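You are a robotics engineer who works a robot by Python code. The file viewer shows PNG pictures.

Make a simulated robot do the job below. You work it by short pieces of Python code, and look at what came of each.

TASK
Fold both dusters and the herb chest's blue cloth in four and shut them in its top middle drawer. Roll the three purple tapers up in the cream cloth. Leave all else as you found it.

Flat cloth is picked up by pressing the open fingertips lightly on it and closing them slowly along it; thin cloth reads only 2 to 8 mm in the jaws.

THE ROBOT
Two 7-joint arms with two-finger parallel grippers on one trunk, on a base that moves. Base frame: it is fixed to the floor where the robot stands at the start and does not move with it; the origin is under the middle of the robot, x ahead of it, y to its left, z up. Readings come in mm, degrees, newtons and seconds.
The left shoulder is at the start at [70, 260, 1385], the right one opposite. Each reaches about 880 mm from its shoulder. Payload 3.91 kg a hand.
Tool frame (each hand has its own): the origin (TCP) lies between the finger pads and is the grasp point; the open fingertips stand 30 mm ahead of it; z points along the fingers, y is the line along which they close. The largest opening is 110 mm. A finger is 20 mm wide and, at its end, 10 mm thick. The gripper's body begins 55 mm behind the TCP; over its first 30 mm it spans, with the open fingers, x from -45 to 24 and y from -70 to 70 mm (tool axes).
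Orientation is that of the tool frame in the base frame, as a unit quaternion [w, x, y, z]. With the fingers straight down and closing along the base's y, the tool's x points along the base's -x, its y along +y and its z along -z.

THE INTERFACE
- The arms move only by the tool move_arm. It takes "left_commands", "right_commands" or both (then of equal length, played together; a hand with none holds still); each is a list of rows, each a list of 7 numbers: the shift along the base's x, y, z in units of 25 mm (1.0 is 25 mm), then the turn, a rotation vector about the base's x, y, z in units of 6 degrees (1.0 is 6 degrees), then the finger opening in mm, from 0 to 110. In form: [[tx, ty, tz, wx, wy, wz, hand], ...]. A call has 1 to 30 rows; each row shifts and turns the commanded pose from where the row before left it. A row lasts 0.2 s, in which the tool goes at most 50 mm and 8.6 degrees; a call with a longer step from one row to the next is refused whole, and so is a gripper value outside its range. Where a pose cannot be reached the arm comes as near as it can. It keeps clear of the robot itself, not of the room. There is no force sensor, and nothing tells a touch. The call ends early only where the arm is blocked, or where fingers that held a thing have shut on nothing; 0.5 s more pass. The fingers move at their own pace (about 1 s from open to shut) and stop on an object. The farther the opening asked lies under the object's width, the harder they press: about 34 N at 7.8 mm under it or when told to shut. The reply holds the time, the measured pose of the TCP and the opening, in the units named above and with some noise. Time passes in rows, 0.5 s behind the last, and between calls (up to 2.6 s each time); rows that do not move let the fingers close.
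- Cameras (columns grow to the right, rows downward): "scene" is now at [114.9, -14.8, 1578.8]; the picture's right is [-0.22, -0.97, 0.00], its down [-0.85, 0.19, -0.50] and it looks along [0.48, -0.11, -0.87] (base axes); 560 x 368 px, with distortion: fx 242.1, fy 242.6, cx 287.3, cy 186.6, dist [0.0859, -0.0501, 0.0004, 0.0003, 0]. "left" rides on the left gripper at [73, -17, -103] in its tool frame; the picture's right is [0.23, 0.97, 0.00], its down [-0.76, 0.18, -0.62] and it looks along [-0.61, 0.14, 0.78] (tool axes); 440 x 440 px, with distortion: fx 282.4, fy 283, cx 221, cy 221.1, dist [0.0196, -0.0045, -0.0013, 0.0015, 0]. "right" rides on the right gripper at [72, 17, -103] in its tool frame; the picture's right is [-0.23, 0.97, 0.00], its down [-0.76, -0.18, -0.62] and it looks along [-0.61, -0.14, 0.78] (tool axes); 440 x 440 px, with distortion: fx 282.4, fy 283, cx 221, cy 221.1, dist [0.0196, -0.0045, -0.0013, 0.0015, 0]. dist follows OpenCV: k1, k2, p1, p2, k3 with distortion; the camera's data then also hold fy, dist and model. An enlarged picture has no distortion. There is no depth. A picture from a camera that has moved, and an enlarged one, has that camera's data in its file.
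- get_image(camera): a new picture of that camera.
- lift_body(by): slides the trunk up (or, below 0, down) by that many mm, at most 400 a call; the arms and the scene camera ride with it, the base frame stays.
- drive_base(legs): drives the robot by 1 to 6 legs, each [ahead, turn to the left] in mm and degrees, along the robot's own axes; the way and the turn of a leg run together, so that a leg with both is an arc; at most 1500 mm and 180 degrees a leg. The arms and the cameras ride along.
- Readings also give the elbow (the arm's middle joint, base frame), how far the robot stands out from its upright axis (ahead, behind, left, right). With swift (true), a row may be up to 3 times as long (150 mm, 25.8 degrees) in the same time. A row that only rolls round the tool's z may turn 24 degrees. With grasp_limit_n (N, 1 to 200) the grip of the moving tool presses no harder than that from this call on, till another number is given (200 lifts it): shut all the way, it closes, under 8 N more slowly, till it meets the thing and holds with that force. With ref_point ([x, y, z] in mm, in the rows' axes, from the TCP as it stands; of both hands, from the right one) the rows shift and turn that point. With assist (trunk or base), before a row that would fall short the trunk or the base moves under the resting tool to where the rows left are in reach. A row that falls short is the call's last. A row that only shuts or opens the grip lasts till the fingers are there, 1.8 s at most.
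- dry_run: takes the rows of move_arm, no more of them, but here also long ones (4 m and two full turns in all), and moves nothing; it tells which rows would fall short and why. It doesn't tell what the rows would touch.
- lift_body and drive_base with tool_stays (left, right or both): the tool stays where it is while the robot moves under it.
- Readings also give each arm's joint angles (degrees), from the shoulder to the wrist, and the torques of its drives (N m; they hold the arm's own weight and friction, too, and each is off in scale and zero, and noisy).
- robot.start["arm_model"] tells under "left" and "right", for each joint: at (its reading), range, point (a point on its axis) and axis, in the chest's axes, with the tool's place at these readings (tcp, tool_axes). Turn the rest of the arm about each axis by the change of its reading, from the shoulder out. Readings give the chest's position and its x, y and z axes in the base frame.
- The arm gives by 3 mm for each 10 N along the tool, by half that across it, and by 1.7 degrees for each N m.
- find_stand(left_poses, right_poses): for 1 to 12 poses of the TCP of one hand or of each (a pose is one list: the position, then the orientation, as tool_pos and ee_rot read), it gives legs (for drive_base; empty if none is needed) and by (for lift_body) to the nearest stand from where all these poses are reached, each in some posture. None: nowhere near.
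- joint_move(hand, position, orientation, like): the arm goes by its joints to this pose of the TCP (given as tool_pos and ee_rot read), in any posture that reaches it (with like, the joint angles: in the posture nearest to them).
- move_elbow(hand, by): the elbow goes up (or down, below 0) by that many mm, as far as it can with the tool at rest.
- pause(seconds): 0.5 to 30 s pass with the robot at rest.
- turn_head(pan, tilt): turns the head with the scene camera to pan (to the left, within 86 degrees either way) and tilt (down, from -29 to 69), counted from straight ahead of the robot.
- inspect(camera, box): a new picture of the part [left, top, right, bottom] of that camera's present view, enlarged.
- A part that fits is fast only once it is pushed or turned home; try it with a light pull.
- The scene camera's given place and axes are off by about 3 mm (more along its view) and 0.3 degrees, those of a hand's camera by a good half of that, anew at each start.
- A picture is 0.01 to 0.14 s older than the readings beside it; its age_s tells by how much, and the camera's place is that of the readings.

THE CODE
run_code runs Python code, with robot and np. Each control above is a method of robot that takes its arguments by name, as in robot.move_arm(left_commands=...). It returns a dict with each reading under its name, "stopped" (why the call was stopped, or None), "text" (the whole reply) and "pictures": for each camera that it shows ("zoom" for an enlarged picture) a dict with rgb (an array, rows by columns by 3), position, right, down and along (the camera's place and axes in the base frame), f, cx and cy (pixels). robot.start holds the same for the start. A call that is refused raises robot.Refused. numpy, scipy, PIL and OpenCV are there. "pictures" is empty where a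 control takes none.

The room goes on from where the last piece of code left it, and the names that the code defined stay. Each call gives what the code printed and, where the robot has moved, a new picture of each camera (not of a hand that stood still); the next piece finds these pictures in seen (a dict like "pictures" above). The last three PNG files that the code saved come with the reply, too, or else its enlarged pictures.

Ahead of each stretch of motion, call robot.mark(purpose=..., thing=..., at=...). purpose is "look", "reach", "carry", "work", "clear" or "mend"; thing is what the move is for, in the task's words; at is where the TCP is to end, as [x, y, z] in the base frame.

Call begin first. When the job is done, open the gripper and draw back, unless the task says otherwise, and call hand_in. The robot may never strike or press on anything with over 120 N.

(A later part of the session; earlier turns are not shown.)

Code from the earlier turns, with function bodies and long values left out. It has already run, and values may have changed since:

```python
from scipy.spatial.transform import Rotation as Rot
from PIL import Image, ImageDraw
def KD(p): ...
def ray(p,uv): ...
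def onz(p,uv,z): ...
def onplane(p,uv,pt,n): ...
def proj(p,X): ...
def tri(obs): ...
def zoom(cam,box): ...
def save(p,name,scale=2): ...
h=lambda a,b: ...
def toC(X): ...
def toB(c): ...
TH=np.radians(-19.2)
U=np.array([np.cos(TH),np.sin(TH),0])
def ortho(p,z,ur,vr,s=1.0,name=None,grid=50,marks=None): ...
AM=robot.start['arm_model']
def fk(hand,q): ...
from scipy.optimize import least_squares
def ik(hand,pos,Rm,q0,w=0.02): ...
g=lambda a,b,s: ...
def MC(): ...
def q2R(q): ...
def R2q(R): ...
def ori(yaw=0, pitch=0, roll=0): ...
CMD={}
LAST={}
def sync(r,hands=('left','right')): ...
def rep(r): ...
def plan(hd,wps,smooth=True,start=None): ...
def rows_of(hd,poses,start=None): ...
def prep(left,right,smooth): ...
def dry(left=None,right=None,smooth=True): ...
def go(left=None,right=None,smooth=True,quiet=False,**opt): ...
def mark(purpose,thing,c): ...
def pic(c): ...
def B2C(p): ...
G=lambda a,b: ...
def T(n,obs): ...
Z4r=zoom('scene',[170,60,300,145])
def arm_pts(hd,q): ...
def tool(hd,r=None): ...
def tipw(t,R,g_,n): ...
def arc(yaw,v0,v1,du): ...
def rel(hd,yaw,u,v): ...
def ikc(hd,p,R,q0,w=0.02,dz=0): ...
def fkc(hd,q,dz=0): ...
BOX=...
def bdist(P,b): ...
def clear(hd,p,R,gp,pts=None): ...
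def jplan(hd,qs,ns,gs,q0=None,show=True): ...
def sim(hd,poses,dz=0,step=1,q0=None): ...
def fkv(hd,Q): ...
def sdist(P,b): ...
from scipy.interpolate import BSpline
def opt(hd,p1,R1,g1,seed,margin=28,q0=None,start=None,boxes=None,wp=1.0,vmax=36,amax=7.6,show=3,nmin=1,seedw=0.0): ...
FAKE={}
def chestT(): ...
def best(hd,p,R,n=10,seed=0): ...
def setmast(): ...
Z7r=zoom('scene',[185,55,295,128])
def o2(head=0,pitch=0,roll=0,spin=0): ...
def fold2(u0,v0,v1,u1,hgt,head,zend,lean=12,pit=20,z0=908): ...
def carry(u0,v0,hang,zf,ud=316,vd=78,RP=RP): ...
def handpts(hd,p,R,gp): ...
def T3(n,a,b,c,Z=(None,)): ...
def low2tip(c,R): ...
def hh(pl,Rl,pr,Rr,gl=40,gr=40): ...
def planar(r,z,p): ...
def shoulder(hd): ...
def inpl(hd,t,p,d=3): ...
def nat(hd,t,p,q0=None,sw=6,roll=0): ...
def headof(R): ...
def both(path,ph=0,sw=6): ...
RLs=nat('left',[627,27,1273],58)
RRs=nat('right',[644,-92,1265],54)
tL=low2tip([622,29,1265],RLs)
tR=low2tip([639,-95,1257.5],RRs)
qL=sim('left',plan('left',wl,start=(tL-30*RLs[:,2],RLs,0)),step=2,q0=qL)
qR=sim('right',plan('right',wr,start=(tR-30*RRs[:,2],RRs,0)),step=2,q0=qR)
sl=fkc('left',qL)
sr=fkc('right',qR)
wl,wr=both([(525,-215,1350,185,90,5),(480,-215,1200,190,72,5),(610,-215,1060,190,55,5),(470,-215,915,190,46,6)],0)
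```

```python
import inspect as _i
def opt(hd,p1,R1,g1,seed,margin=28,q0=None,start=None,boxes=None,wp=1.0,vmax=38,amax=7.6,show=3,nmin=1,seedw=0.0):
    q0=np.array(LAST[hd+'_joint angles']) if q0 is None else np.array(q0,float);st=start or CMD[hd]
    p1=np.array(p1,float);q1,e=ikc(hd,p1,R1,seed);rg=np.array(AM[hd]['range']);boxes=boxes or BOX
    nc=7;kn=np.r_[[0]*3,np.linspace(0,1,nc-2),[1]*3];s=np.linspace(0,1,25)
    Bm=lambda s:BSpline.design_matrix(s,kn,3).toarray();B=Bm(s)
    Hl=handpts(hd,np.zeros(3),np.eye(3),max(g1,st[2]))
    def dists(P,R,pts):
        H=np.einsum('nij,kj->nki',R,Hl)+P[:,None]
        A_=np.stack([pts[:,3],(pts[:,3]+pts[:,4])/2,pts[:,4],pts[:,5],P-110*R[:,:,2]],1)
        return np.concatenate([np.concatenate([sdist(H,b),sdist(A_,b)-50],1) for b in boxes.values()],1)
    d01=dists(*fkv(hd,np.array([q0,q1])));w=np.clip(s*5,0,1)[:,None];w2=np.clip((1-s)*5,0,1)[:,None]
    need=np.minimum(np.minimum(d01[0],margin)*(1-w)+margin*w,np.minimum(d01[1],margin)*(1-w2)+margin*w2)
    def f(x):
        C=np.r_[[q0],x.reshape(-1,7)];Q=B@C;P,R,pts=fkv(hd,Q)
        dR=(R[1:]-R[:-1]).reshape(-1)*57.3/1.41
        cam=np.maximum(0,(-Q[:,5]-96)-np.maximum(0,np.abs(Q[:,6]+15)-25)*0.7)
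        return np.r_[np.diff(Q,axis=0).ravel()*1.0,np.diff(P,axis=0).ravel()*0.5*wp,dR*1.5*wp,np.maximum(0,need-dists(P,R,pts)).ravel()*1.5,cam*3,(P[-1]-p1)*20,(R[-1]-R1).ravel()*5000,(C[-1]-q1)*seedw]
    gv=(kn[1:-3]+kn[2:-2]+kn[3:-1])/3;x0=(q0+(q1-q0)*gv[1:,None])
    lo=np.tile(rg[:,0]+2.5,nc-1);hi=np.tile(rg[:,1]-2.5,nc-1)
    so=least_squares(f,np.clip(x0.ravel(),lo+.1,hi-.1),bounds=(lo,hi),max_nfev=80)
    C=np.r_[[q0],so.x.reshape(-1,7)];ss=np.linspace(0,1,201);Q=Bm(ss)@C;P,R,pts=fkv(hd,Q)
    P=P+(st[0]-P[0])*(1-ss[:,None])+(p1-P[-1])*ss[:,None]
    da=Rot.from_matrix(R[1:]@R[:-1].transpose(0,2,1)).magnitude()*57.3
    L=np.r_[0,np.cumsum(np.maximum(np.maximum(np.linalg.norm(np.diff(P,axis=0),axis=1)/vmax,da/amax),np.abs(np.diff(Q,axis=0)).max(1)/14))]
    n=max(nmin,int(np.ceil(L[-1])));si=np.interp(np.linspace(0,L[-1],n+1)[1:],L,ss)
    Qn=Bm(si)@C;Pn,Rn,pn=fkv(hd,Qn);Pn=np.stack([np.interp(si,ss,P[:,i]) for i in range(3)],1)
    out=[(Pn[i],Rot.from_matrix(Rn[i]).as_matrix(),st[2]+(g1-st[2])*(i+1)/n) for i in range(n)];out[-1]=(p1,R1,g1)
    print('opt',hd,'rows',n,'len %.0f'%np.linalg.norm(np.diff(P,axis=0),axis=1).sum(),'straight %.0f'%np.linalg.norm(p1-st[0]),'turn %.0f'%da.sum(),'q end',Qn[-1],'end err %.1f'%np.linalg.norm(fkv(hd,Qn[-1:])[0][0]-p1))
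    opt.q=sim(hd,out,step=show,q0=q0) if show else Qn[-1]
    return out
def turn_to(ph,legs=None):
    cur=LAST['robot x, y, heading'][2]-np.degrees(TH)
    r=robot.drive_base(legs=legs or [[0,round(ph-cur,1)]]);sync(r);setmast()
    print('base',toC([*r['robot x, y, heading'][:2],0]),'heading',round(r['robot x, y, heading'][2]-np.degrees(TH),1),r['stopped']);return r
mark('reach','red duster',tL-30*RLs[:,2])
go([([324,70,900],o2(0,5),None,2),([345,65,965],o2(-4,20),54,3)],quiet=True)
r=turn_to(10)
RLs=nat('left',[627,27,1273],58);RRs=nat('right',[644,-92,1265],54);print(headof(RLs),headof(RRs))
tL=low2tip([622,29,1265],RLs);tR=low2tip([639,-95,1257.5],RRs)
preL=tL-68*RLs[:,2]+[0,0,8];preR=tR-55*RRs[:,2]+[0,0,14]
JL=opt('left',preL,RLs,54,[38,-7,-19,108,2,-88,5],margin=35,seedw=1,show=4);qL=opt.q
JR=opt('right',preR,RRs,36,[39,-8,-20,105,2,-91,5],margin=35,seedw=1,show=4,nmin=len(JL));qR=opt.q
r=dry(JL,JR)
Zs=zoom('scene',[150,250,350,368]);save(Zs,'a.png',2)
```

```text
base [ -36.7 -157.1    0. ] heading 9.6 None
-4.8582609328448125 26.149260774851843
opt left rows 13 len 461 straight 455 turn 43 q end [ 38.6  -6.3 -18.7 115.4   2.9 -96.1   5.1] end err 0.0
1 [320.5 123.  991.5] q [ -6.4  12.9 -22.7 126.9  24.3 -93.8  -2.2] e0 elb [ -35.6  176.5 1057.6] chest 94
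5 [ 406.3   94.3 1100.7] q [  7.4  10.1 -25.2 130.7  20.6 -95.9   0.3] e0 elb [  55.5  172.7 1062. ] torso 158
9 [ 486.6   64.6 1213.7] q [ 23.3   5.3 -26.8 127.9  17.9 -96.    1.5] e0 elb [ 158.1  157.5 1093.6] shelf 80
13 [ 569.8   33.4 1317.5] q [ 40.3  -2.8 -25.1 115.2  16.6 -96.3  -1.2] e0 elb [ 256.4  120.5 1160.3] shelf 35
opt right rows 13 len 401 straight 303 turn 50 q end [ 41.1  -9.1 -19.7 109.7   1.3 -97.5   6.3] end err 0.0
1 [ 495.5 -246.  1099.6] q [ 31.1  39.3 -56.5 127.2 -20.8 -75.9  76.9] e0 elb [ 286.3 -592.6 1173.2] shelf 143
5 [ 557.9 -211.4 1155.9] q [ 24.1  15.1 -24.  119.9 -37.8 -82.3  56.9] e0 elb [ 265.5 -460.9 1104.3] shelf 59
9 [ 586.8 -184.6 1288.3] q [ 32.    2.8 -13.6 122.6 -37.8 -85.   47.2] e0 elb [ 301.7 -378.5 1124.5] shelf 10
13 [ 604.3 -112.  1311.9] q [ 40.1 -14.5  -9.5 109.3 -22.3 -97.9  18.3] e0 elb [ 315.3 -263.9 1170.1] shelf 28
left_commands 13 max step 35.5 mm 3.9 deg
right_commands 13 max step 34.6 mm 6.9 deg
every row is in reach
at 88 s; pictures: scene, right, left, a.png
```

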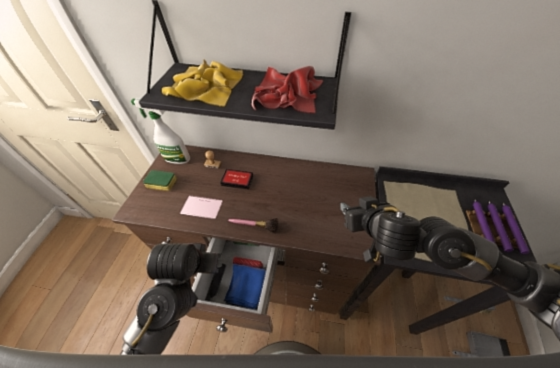

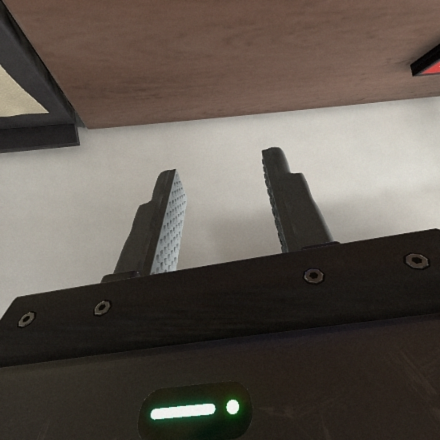

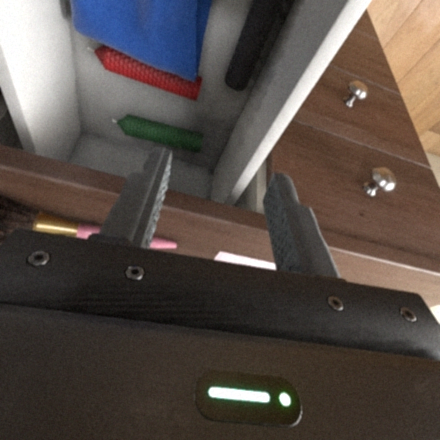

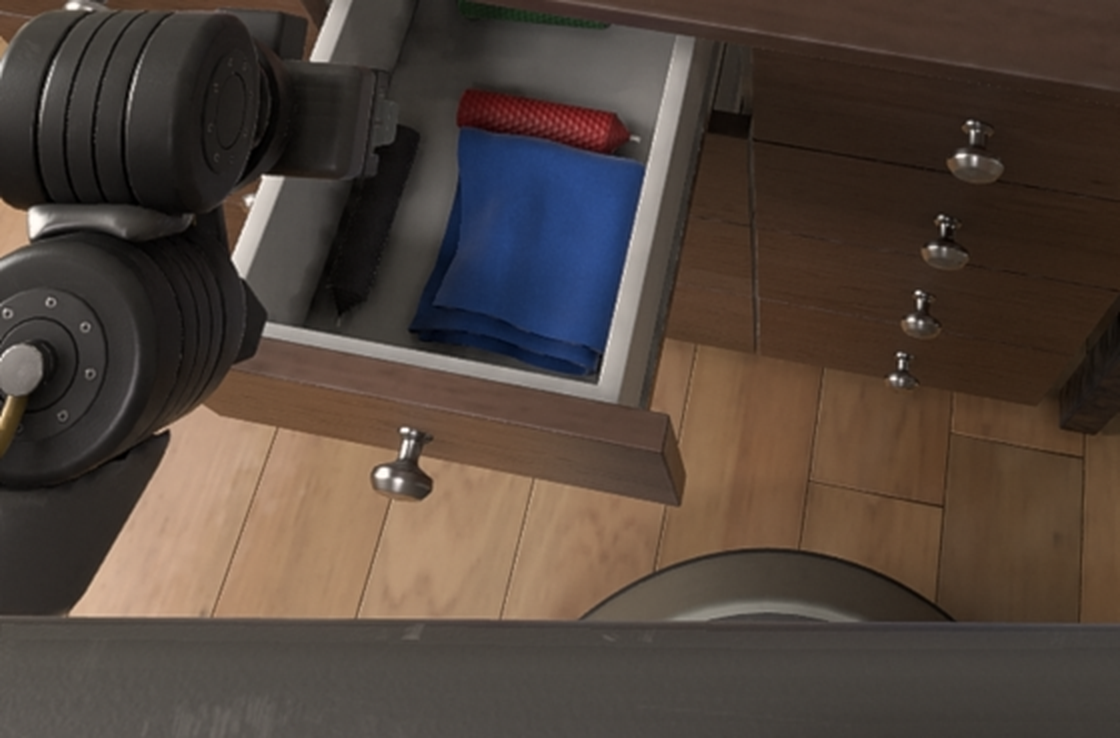

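```python
B2=dict(BOX);B2['shelf']=((590,830),(-400,347),(1000,1258))
JR=opt('right',preR,RRs,36,[39,-8,-20,105,2,-91,5],margin=30,seedw=1,show=1,nmin=len(JL),boxes=B2);qR=opt.q
r=dry(JL,JR)
```

```text
opt right rows 13 len 335 straight 303 turn 20 q end [ 41.   -9.3 -19.4 109.7   0.5 -97.5   6.7] end err 0.0
1 [ 481.5 -246.6 1101.8] q [ 27.1  38.1 -52.5 129.6 -21.2 -77.7  75.4] e0 elb [ 270.4 -589.9 1159.2] shelf 153
2 [ 487.3 -233.8 1123.4] q [ 26.2  34.2 -49.  130.4 -19.1 -80.9  68.8] e0 elb [ 269.6 -569.3 1145.7] shelf 138
3 [ 492.7 -221.2 1145.3] q [ 26.6  30.7 -46.9 131.  -16.9 -83.9  63.3] e0 elb [ 273.7 -548.6 1137.4] shelf 126
4 [ 498.  -208.6 1167.2] q [ 27.3  27.1 -45.1 131.3 -14.5 -86.7  57.8] e0 elb [ 279.2 -526.3 1131.2] shelf 107
5 [ 503.1 -196.3 1189.3] q [ 28.4  23.3 -43.4 131.4 -12.1 -89.5  52.3] e0 elb [ 285.5 -502.3 1126.9] shelf 82
6 [ 508.1 -184.7 1211.8] q [ 29.7  19.5 -41.6 131.3  -9.7 -92.2  46.8] e0 elb [ 292.6 -477.5 1125.1] shelf 59
7 [ 512.9 -174.1 1234.9] q [ 31.3  15.9 -40.  131.   -7.6 -94.8  41.6] e0 elb [ 300.8 -452.9 1126.2] shelf 42
8 [ 517.8 -164.1 1258.2] q [ 33.3  12.3 -38.3 130.5  -5.7 -97.2  36.5] e0 elb [ 309.7 -428.6 1130.1] shelf 33
9 [ 524.5 -153.9 1280.9] q [ 35.3   8.6 -36.4 129.3  -3.9 -99.2  31.3] e0 elb [ 318.5 -403.4 1136.3] shelf 31
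10 [ 536.6 -142.5 1300.5] q [  37.2    4.6  -33.7  126.7   -1.9 -100.1   25.6] e0 elb [ 325.4 -376.4 1143.6] shelf 30
11 [ 557.  -131.  1310.5] q [ 38.4   0.3 -30.  122.1  -0.4 -99.   19.6] e0 elb [ 327.6 -349.2 1149.7] shelf 30
12 [ 580.9 -121.4 1312.2] q [ 39.3  -4.1 -25.4 116.3   0.5 -97.5  13.7] e0 elb [ 327.  -322.3 1156. ] shelf 29
13 [ 604.3 -112.  1311.9] q [ 41.   -9.3 -19.4 109.7   0.5 -97.5   6.7] e0 elb [ 327.4 -290.7 1168.2] shelf 28
left_commands 13 max step 35.5 mm 3.9 deg
right_commands 13 max step 25.8 mm 3.9 deg
every row is in reach
at 88 s; pictures: scene
```

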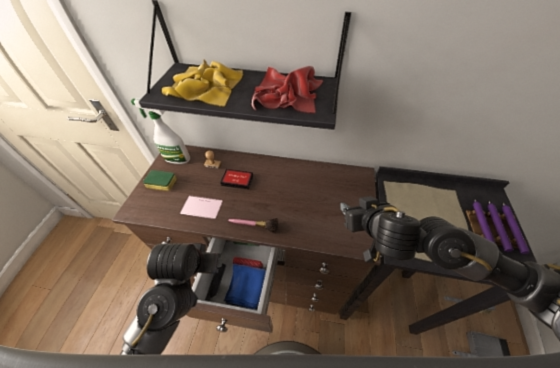

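```python
Z8r=zoom('scene',[235,50,345,125])
go(JL,JR)
Zl=zoom('left',[70,20,370,320]);save(Zl,'a.png',2)
Zr=zoom('right',[70,20,370,320]);save(Zr,'b.png',2)
Zs=zoom('scene',[215,45,365,145]);save(Zs,'c.png',2)
```

```text
t 92.0 stopped None base [-86.2, -136.3, -9.6] chest z 1429.4
left [ 570.2   34.4 1317.2] err [ 0.4  1.  -0.3] rot err 0.4 gap 54.2 elbow [ 256.4  121.1 1160. ]
    q [40.2, -3.0, -24.8, 115.2, 15.8, -96.2, -0.3] tau [17.28, -3.64, 1.67, 4.97, -0.07, 0.75, -0.03]
right [ 604.6 -110.9 1311.7] err [ 0.3  1.1 -0.2] rot err 0.4 gap 35.0 elbow [ 322.5 -281.6 1168.1]
    q [40.5, -10.8, -16.5, 109.8, -5.6, -97.5, 9.2] tau [18.88, -4.78, 0.05, 4.69, 0.08, 0.87, -0.01]
at 92 s; pictures: scene, right, left, a.png, b.png, c.png
```

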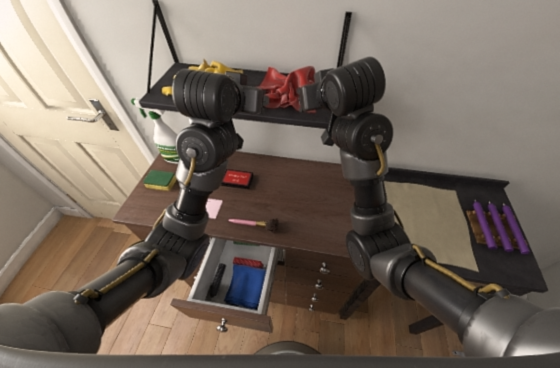

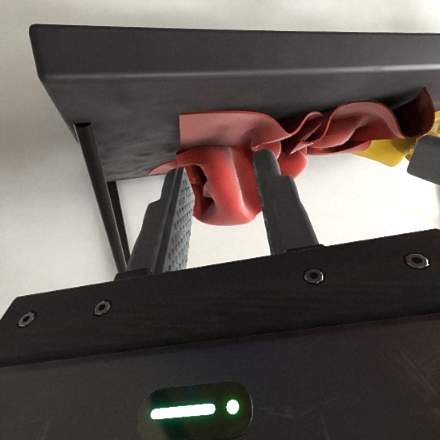

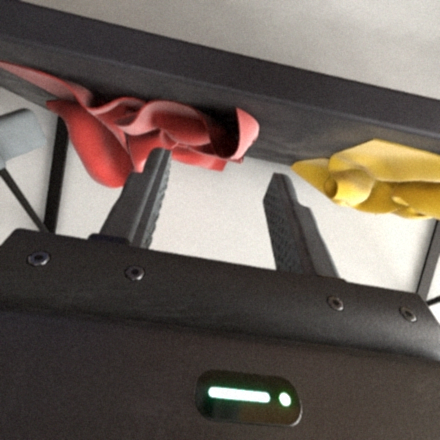

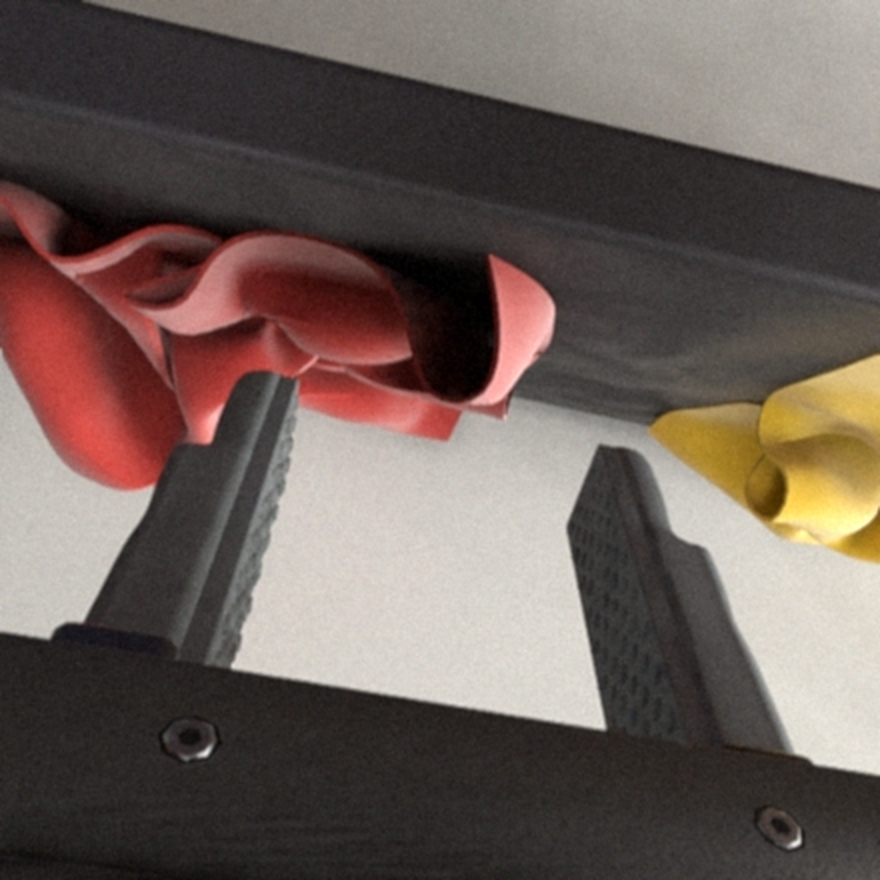

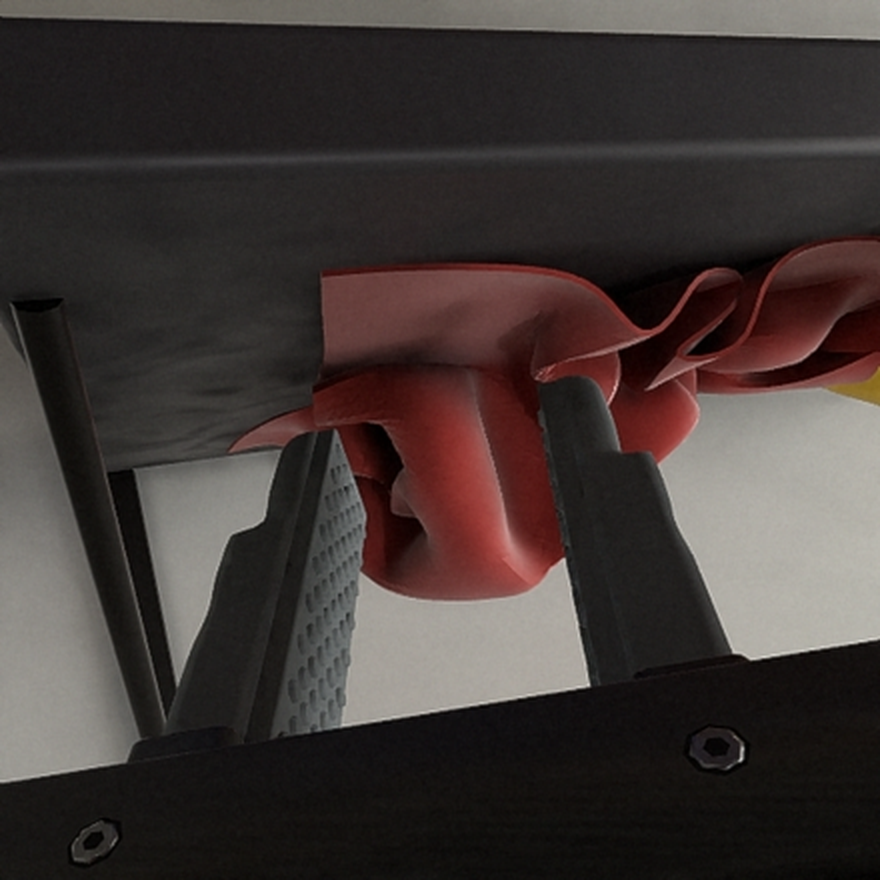

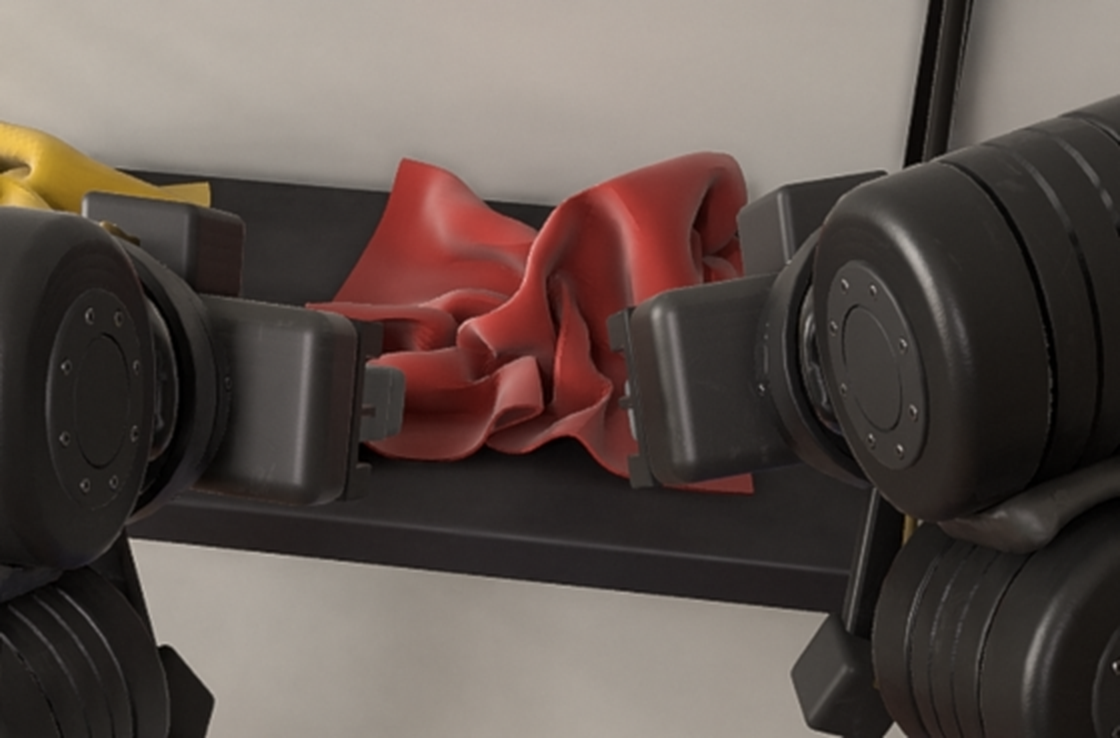

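```python
R9=pic('right')
T('FL tip',[(Zl,h(490,255)),(Z7r,h(234,611)),(Z4r,h(193,590))])
T('FL tip',[(Zl,h(490,255)),(R9,(425,86))])
T('arch top',[(Zl,h(460,403)),(Z7r,h(222,486)),(Z4r,h(178,473))])
T('FR',[(Zr,h(323,275)),(Zs,h(752,490)),(Z4r,h(819,545))])
T('bump',[(Zr,h(645,333)),(Zs,h(565,436))])
for uv in [(555,320),(498,340),(405,310),(370,258)]: print(uv,[toC(onplane(Zl,h(*uv),u*U,U)) for u in (610,635)])
print([toC(onz(Zr,h(*uv),1260)) for uv in [(323,275),(323,365),(450,267),(550,273)]])
p_,R_=tL-30*RLs[:,2],RLs
I=Image.fromarray(Zl['rgb']).resize((880,880));d=ImageDraw.Draw(I)
def drawf(d,Z,p_,R_,gp,col):
    for s in (-1,1):
        pts=[proj(Z,toB(p_+R_@np.array([x,s*y,z])))*2 for x,y,z in [(10,gp/2,0),(10,gp/2,30),(-10,gp/2,30),(-10,gp/2,0)]]
        d.line([tuple(q) for q in pts],fill=col,width=2)
drawf(d,Zl,p_,R_,54,(0,255,0));I.save('a.png')
I=Image.fromarray(Zr['rgb']).resize((880,880));d=ImageDraw.Draw(I);drawf(d,Zr,tR-30*RRs[:,2],RRs,36,(0,255,0));I.save('b.png')
```

```text
FL tip [ 606.5   31.1 1261.5] [3.1, 1.9, 1.2]
FL tip [ 609.5   33.5 1261.7] [1.0, 1.0]
arch top [ 617.7   30.  1287.9] [4.4, 2.2, 2.3]
FR [ 616.6 -120.1 1264.8] [0.5, 0.4, 0.9]
bump [ 622.8  -56.  1276. ] [1.8, 1.8]
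(555, 320) [array([ 610. ,   48.5, 1271.8]), array([ 635. ,   51.7, 1266. ])]
(498, 340) [array([ 610. ,   38.3, 1277.8]), array([ 635. ,   40. , 1272.9])]
(405, 310) [array([ 610. ,   19.5, 1276. ]), array([ 635. ,   18.4, 1270.8])]
(370, 258) [array([ 610. ,   11.1, 1267.9]), array([ 635. ,    8.7, 1261.5])]
[array([ 629.2, -116.5, 1260. ]), array([ 690. , -105.5, 1260. ]), array([ 629.3,  -92.3, 1260. ]), array([ 636.2,  -68.1, 1260. ])]
at 92 s; pictures: a.png, b.png
```

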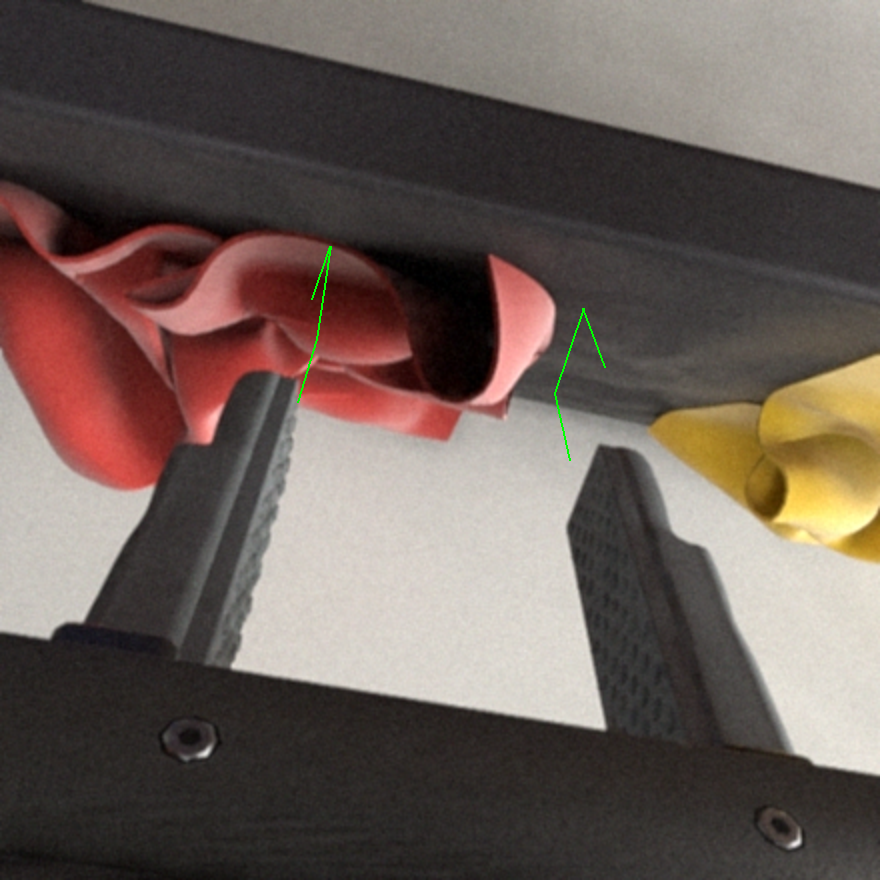

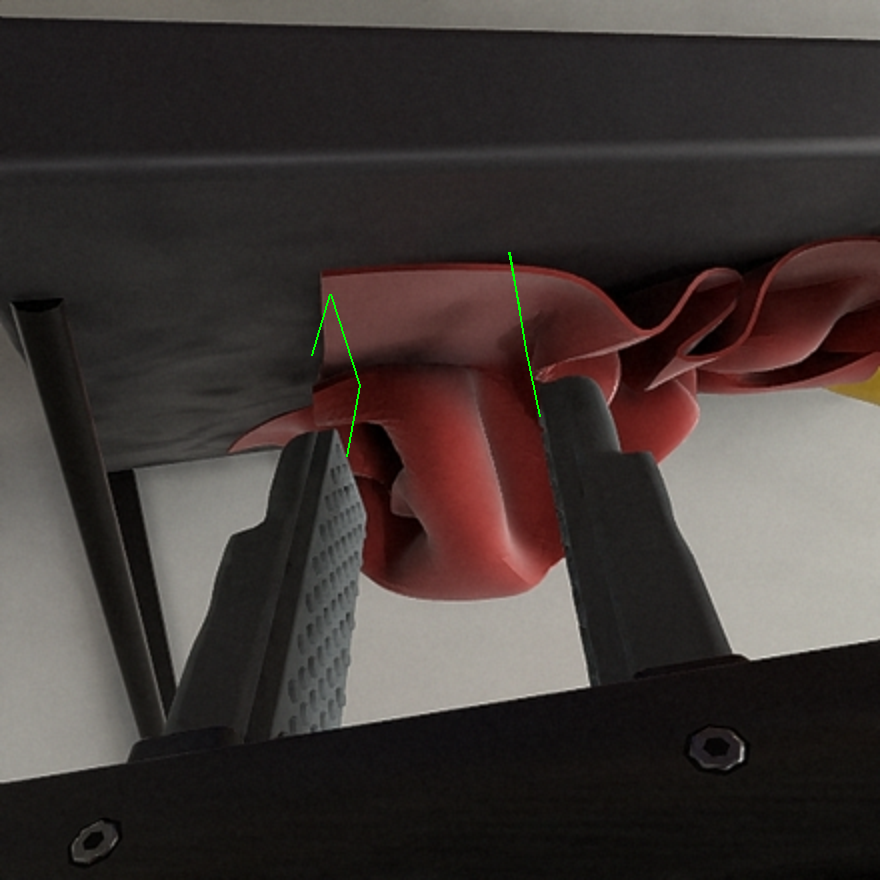

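```python
tL=low2tip([622,33,1267],RLs);tR=low2tip([640,-94.5,1259.5],RRs)
go([tipw(tL-10*RLs[:,2]+[0,0,5],RLs,50,2),tipw(tL,RLs,50,2)],[tipw(tR+[-2,-1,8],RRs,36,2),tipw(tR,RRs,36,2)])
Zl=zoom('left',[100,40,340,280]);save(Zl,'a.png',2)
Zr=zoom('right',[100,40,340,280]);save(Zr,'b.png',2)
```

```text
t 93.1 stopped None base [-86.3, -136.3, -9.6] chest z 1429.5
left [ 601.9   34.9 1291.6] err [-0.   0.2  0.2] rot err 0.4 gap 50.2 elbow [ 251.   100.1 1153.9]
    q [38.5, -6.2, -21.2, 107.9, 15.3, -88.3, -4.6] tau [17.92, -4.35, 0.89, 5.84, -0.2, 0.82, -0.04]
right [ 622.9 -102.  1287.2] err [-0.6  0.6  2. ] rot err 0.5 gap 35.0 elbow [ 320.7 -288.6 1162. ]
    q [39.6, -9.7, -17.5, 104.8, -5.5, -91.2, 10.1] tau [17.91, -4.89, 0.42, 3.75, 0.09, 0.5, -0.08]
at 93 s; pictures: scene, right, left, a.png, b.png
```

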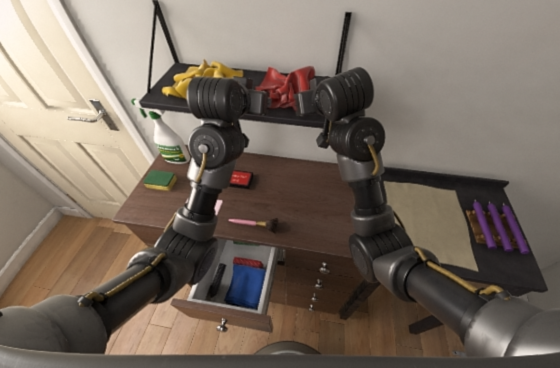

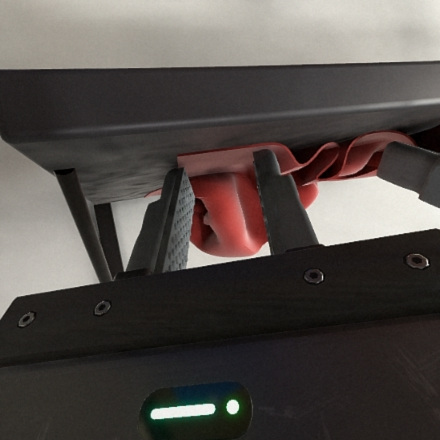

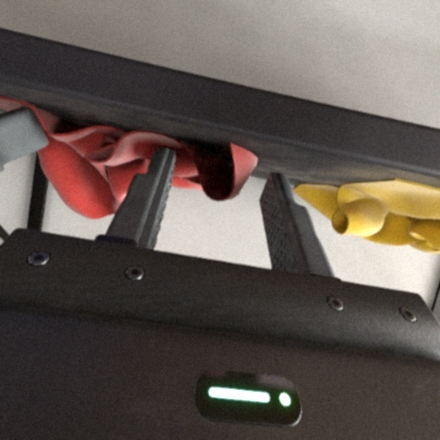

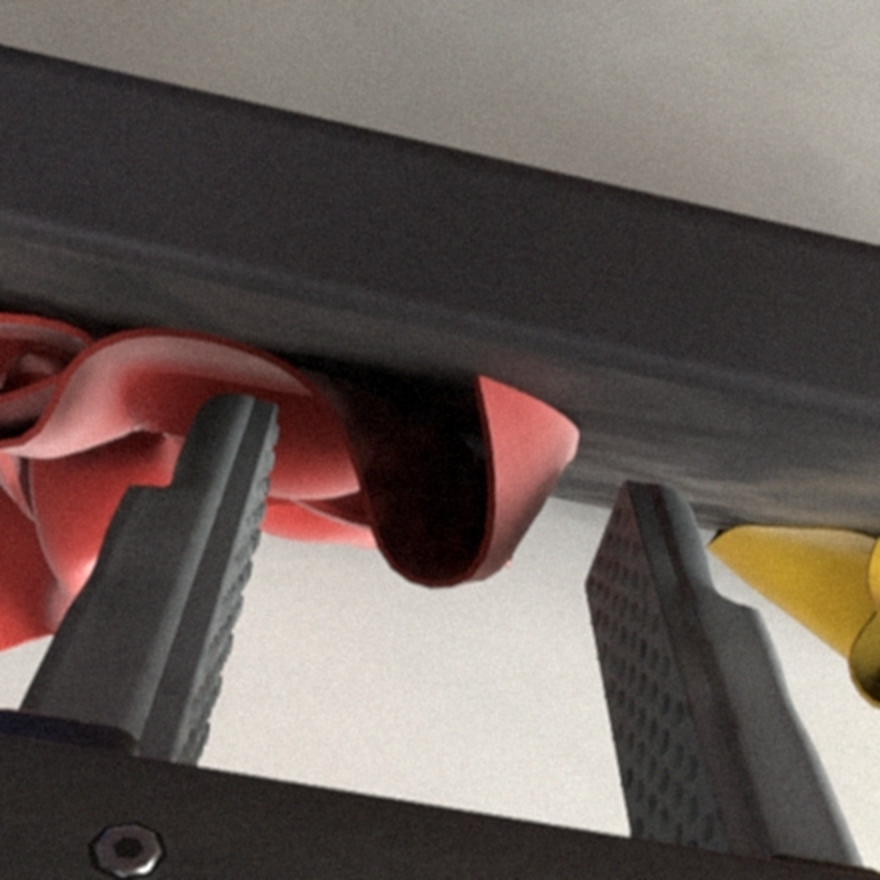

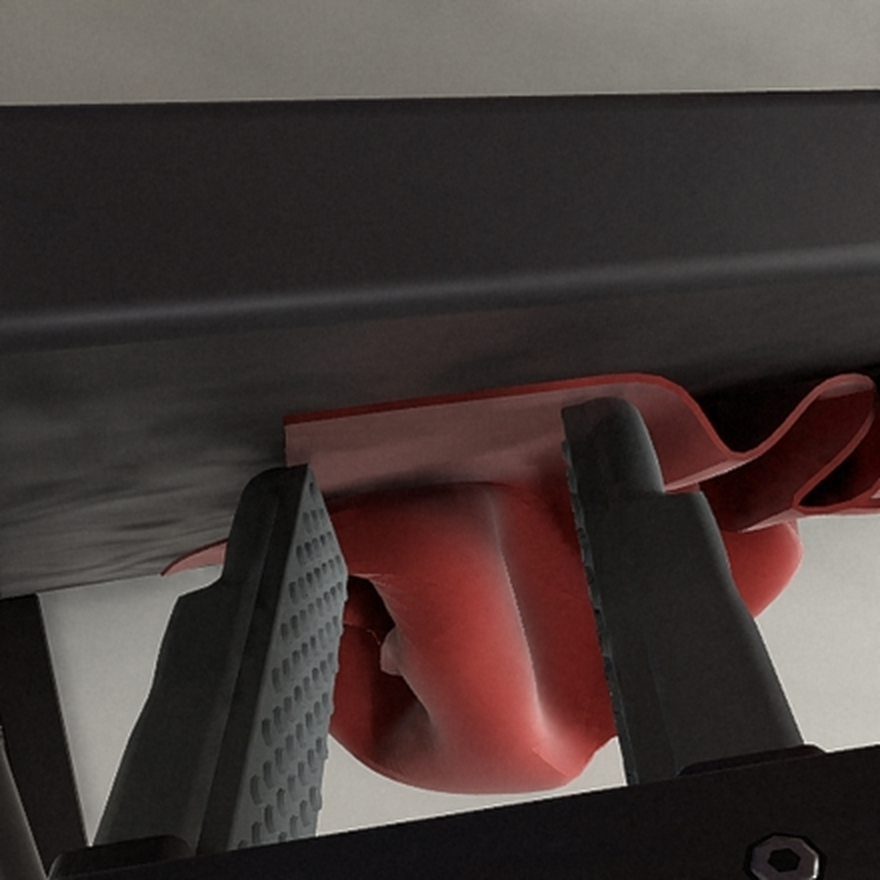

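```python
mark('work','red duster',CMD['right'][0])
go([(CMD['left'][0]+[2,0,-1],None,4,8),(None,None,0,1),(None,None,0,1)],[(CMD['right'][0]+[0,0,-1],None,32,1),(None,None,4,7),(None,None,0,1),(None,None,0,1)],smooth=False)
Zl=zoom('left',[100,40,340,280]);save(Zl,'a.png',2)
Zr=zoom('right',[100,40,340,280]);save(Zr,'b.png',2)
```

```text
t 103.4 stopped None base [-86.3, -136.3, -9.6] chest z 1429.4
left [ 603.9   35.5 1291.1] err [-0.   0.8  0.7] rot err 0.2 gap 2.8 elbow [ 251.7  101.4 1155. ]
    q [38.8, -6.1, -21.3, 107.3, 15.2, -88.2, -4.6] tau [17.86, -4.87, 0.92, 4.78, -0.22, 0.58, -0.07]
right [ 622.8 -101.4 1287.1] err [-0.7  1.2  2.9] rot err 0.3 gap 1.9 elbow [ 322.7 -291.1 1163. ]
    q [39.9, -9.3, -18.2, 104.7, -5.2, -91.2, 10.9] tau [16.6, -3.52, 0.1, 3.13, 0.1, -0.02, 0.0]
at 103 s; pictures: scene, right, left, a.png, b.png
```

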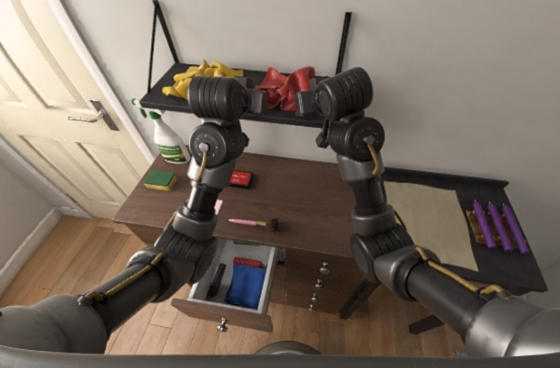

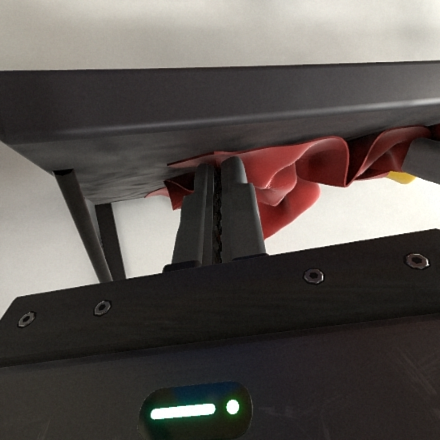

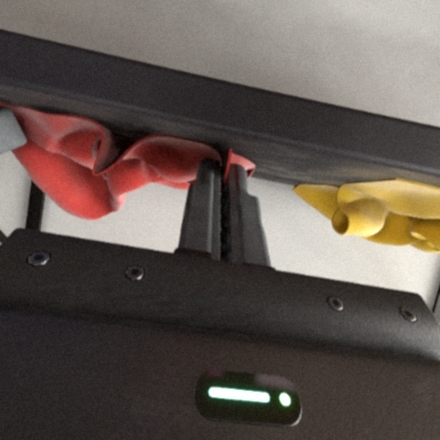

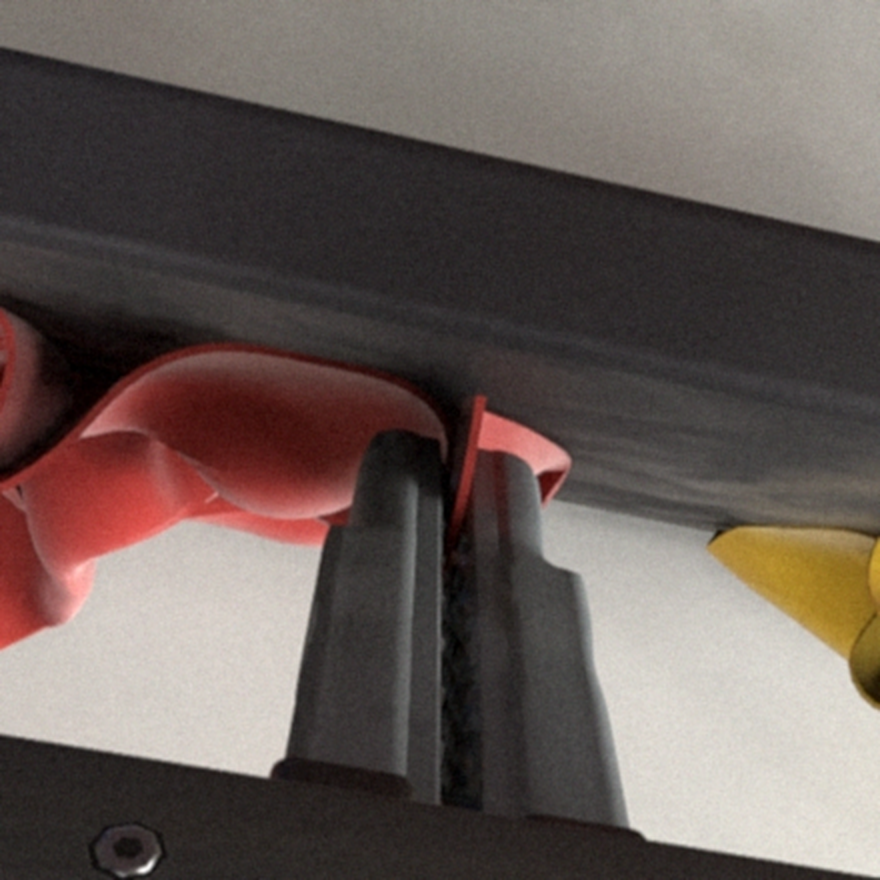

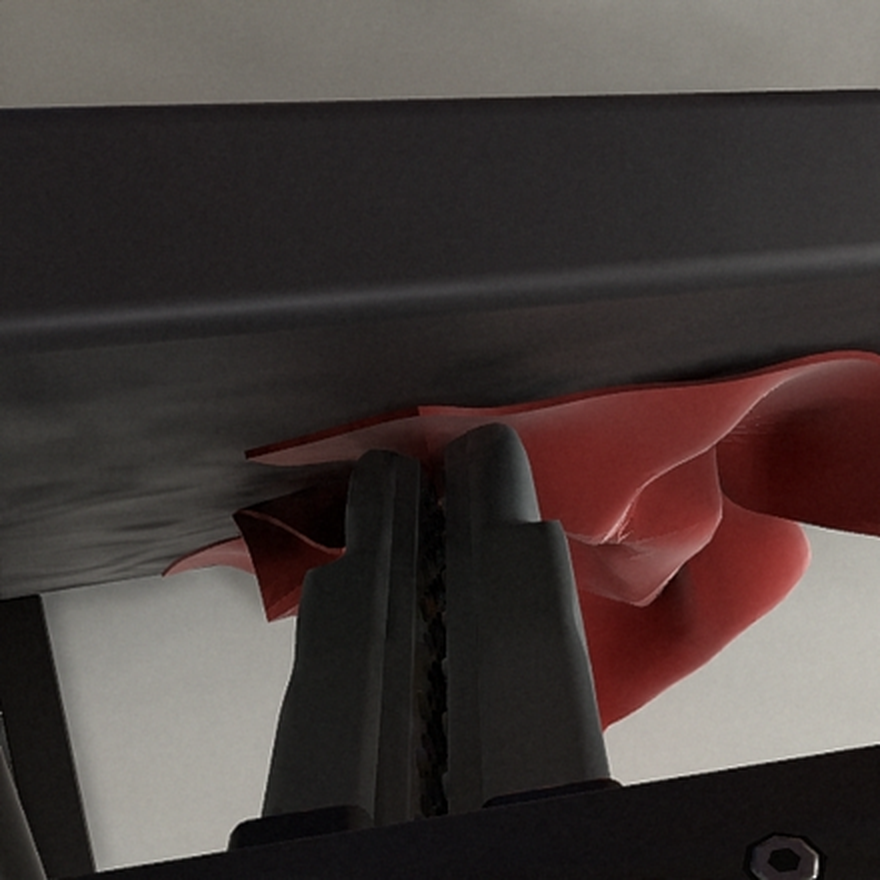

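```python
wl,wr=both([(626,-31,1305,132,64,3)],10)
wl=[tipw(tL+[-2,2,34],wl[0][1],None,3)];wr=[tipw(tR+[-4,-2,38],wr[0][1],None,3)]
go(wl,wr)
Zl=zoom('left',[40,0,400,360]);save(Zl,'a.png',2)
Zr=zoom('right',[40,0,400,360]);save(Zr,'b.png',2)
```

```text
headings [(-5, 27)]
t 105.3 stopped None base [-86.3, -136.3, -9.6] chest z 1429.4
left [ 598.5   36.9 1323.1] err [ 0.  -0.   0.5] rot err 0.2 gap 2.5 elbow [ 252.9  100.8 1157. ]
    q [39.1, -6.2, -20.8, 111.2, 15.0, -86.2, -4.9] tau [18.44, -4.97, 0.88, 5.47, -0.17, 0.73, -0.03]
right [ 616.6 -105.  1319. ] err [-0.6  1.1  0.3] rot err 0.3 gap 1.9 elbow [ 319.  -301.9 1155. ]
    q [38.6, -7.6, -19.2, 110.3, -5.0, -85.4, 11.5] tau [18.77, -4.39, 0.34, 4.87, 0.26, 0.96, 0.03]
at 105 s; pictures: scene, right, left, a.png, b.png
```

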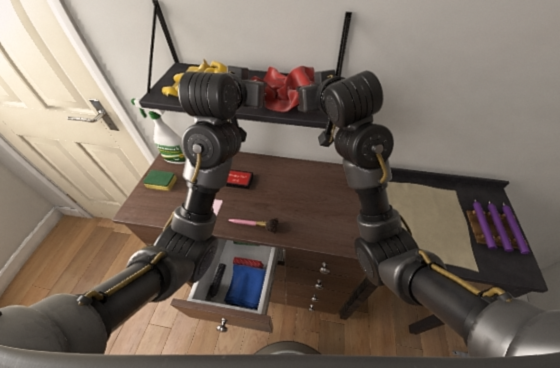

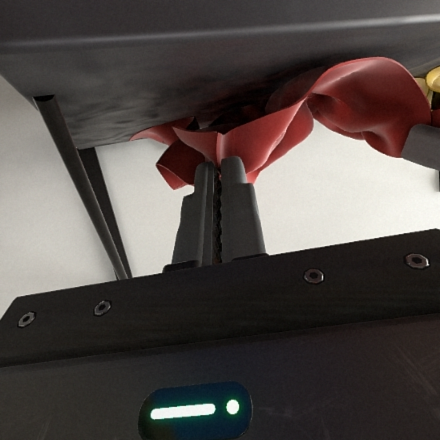

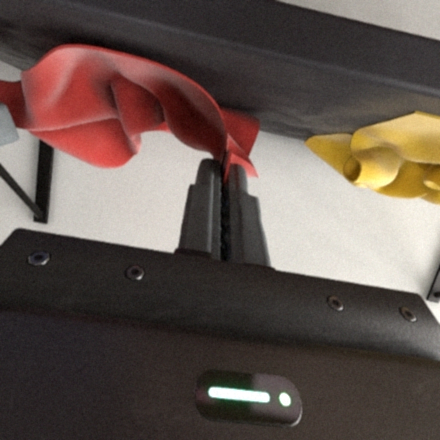

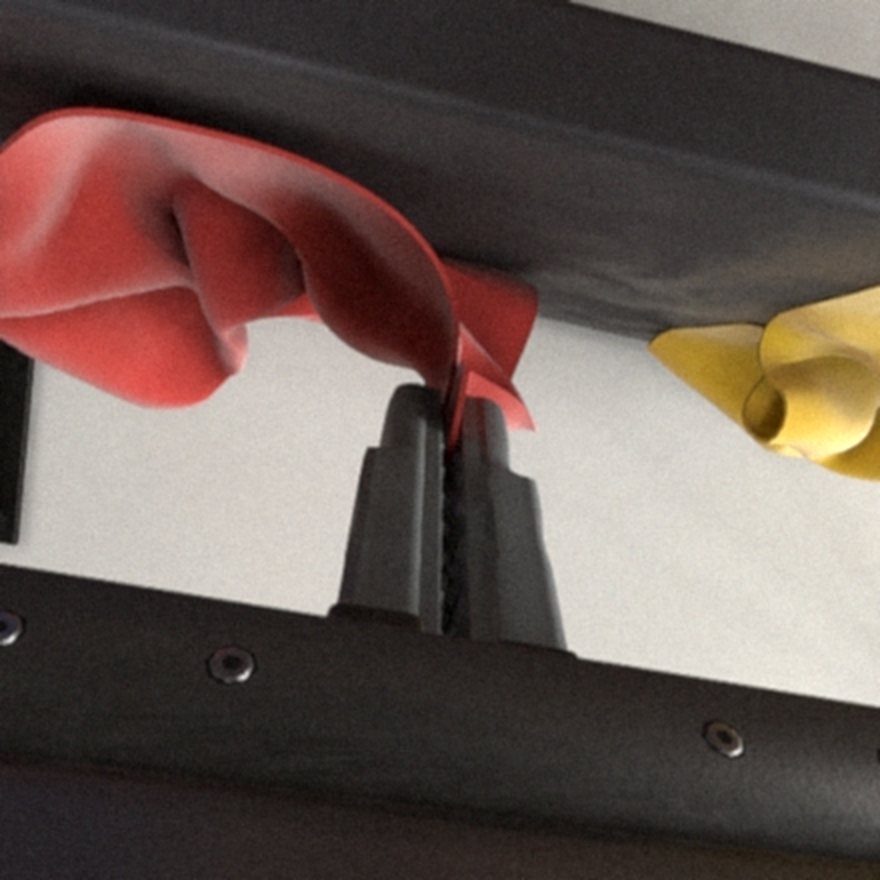

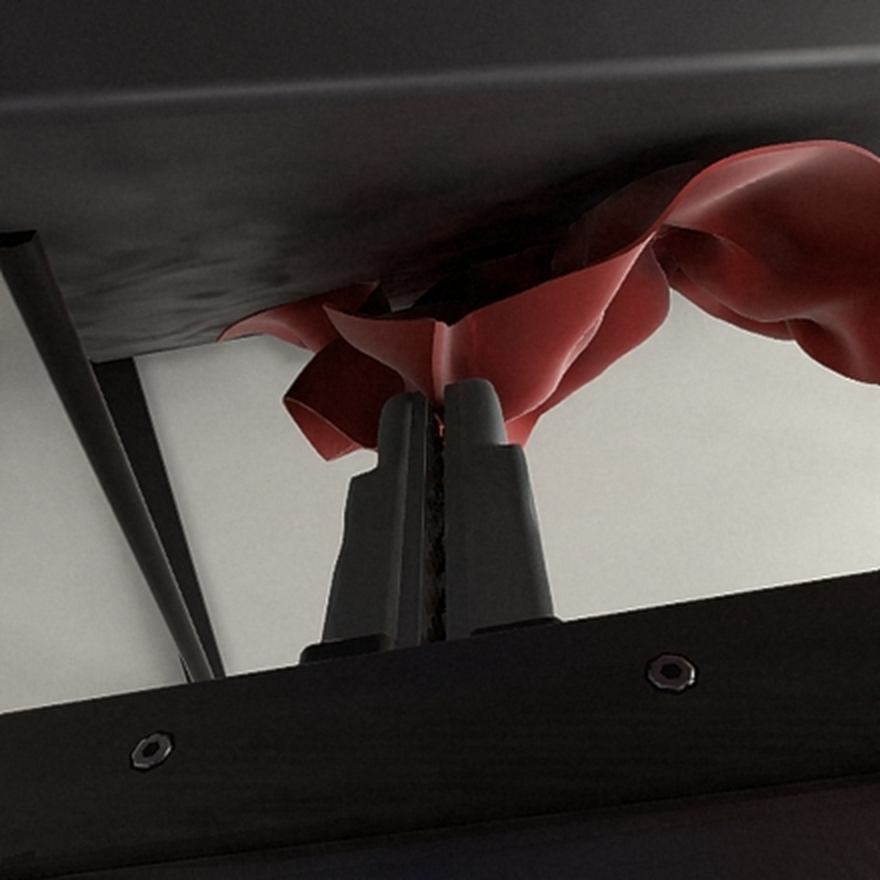

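```python
wl,wr=both([(585,-42,1420,158,90,5),(548,-55,1520,172,108,5)],10)
r=dry(wl,wr)
if 'every' in r['text']:
    mark('carry','red duster',wr[-1][0]);go(wl,wr)
    S10=pic('scene');save(S10,'a.png',2.5)
    Zs=zoom('scene',[190,0,390,135]);save(Zs,'c.png',2)
```

```text
headings [(-7, 29), (-9, 30)]
left_commands 10 max step 23.9 mm 5.2 deg
right_commands 10 max step 24.1 mm 5.2 deg
every row is in reach
t 108.2 stopped None base [-86.3, -136.3, -9.6] chest z 1429.8
left [ 504.9   34.4 1511.7] err [-0.   0.1  1. ] rot err 0.2 gap 2.5 elbow [ 248.6   91.9 1153. ]
    q [37.8, -7.9, -14.1, 132.3, -4.6, -62.5, 7.6] tau [15.59, -3.59, 0.49, 2.79, 0.15, 0.94, 0.01]
right [ 537.3 -153.  1510.7] err [-0.8  0.8 -0. ] rot err 0.1 gap 1.9 elbow [ 338.9 -343.7 1162. ]
    q [40.8, -0.5, -25.5, 131.6, 10.9, -61.9, 5.4] tau [17.07, -2.36, 1.73, 2.4, 0.24, 1.05, -0.03]
at 109 s; pictures: scene, right, left, a.png, c.png
```

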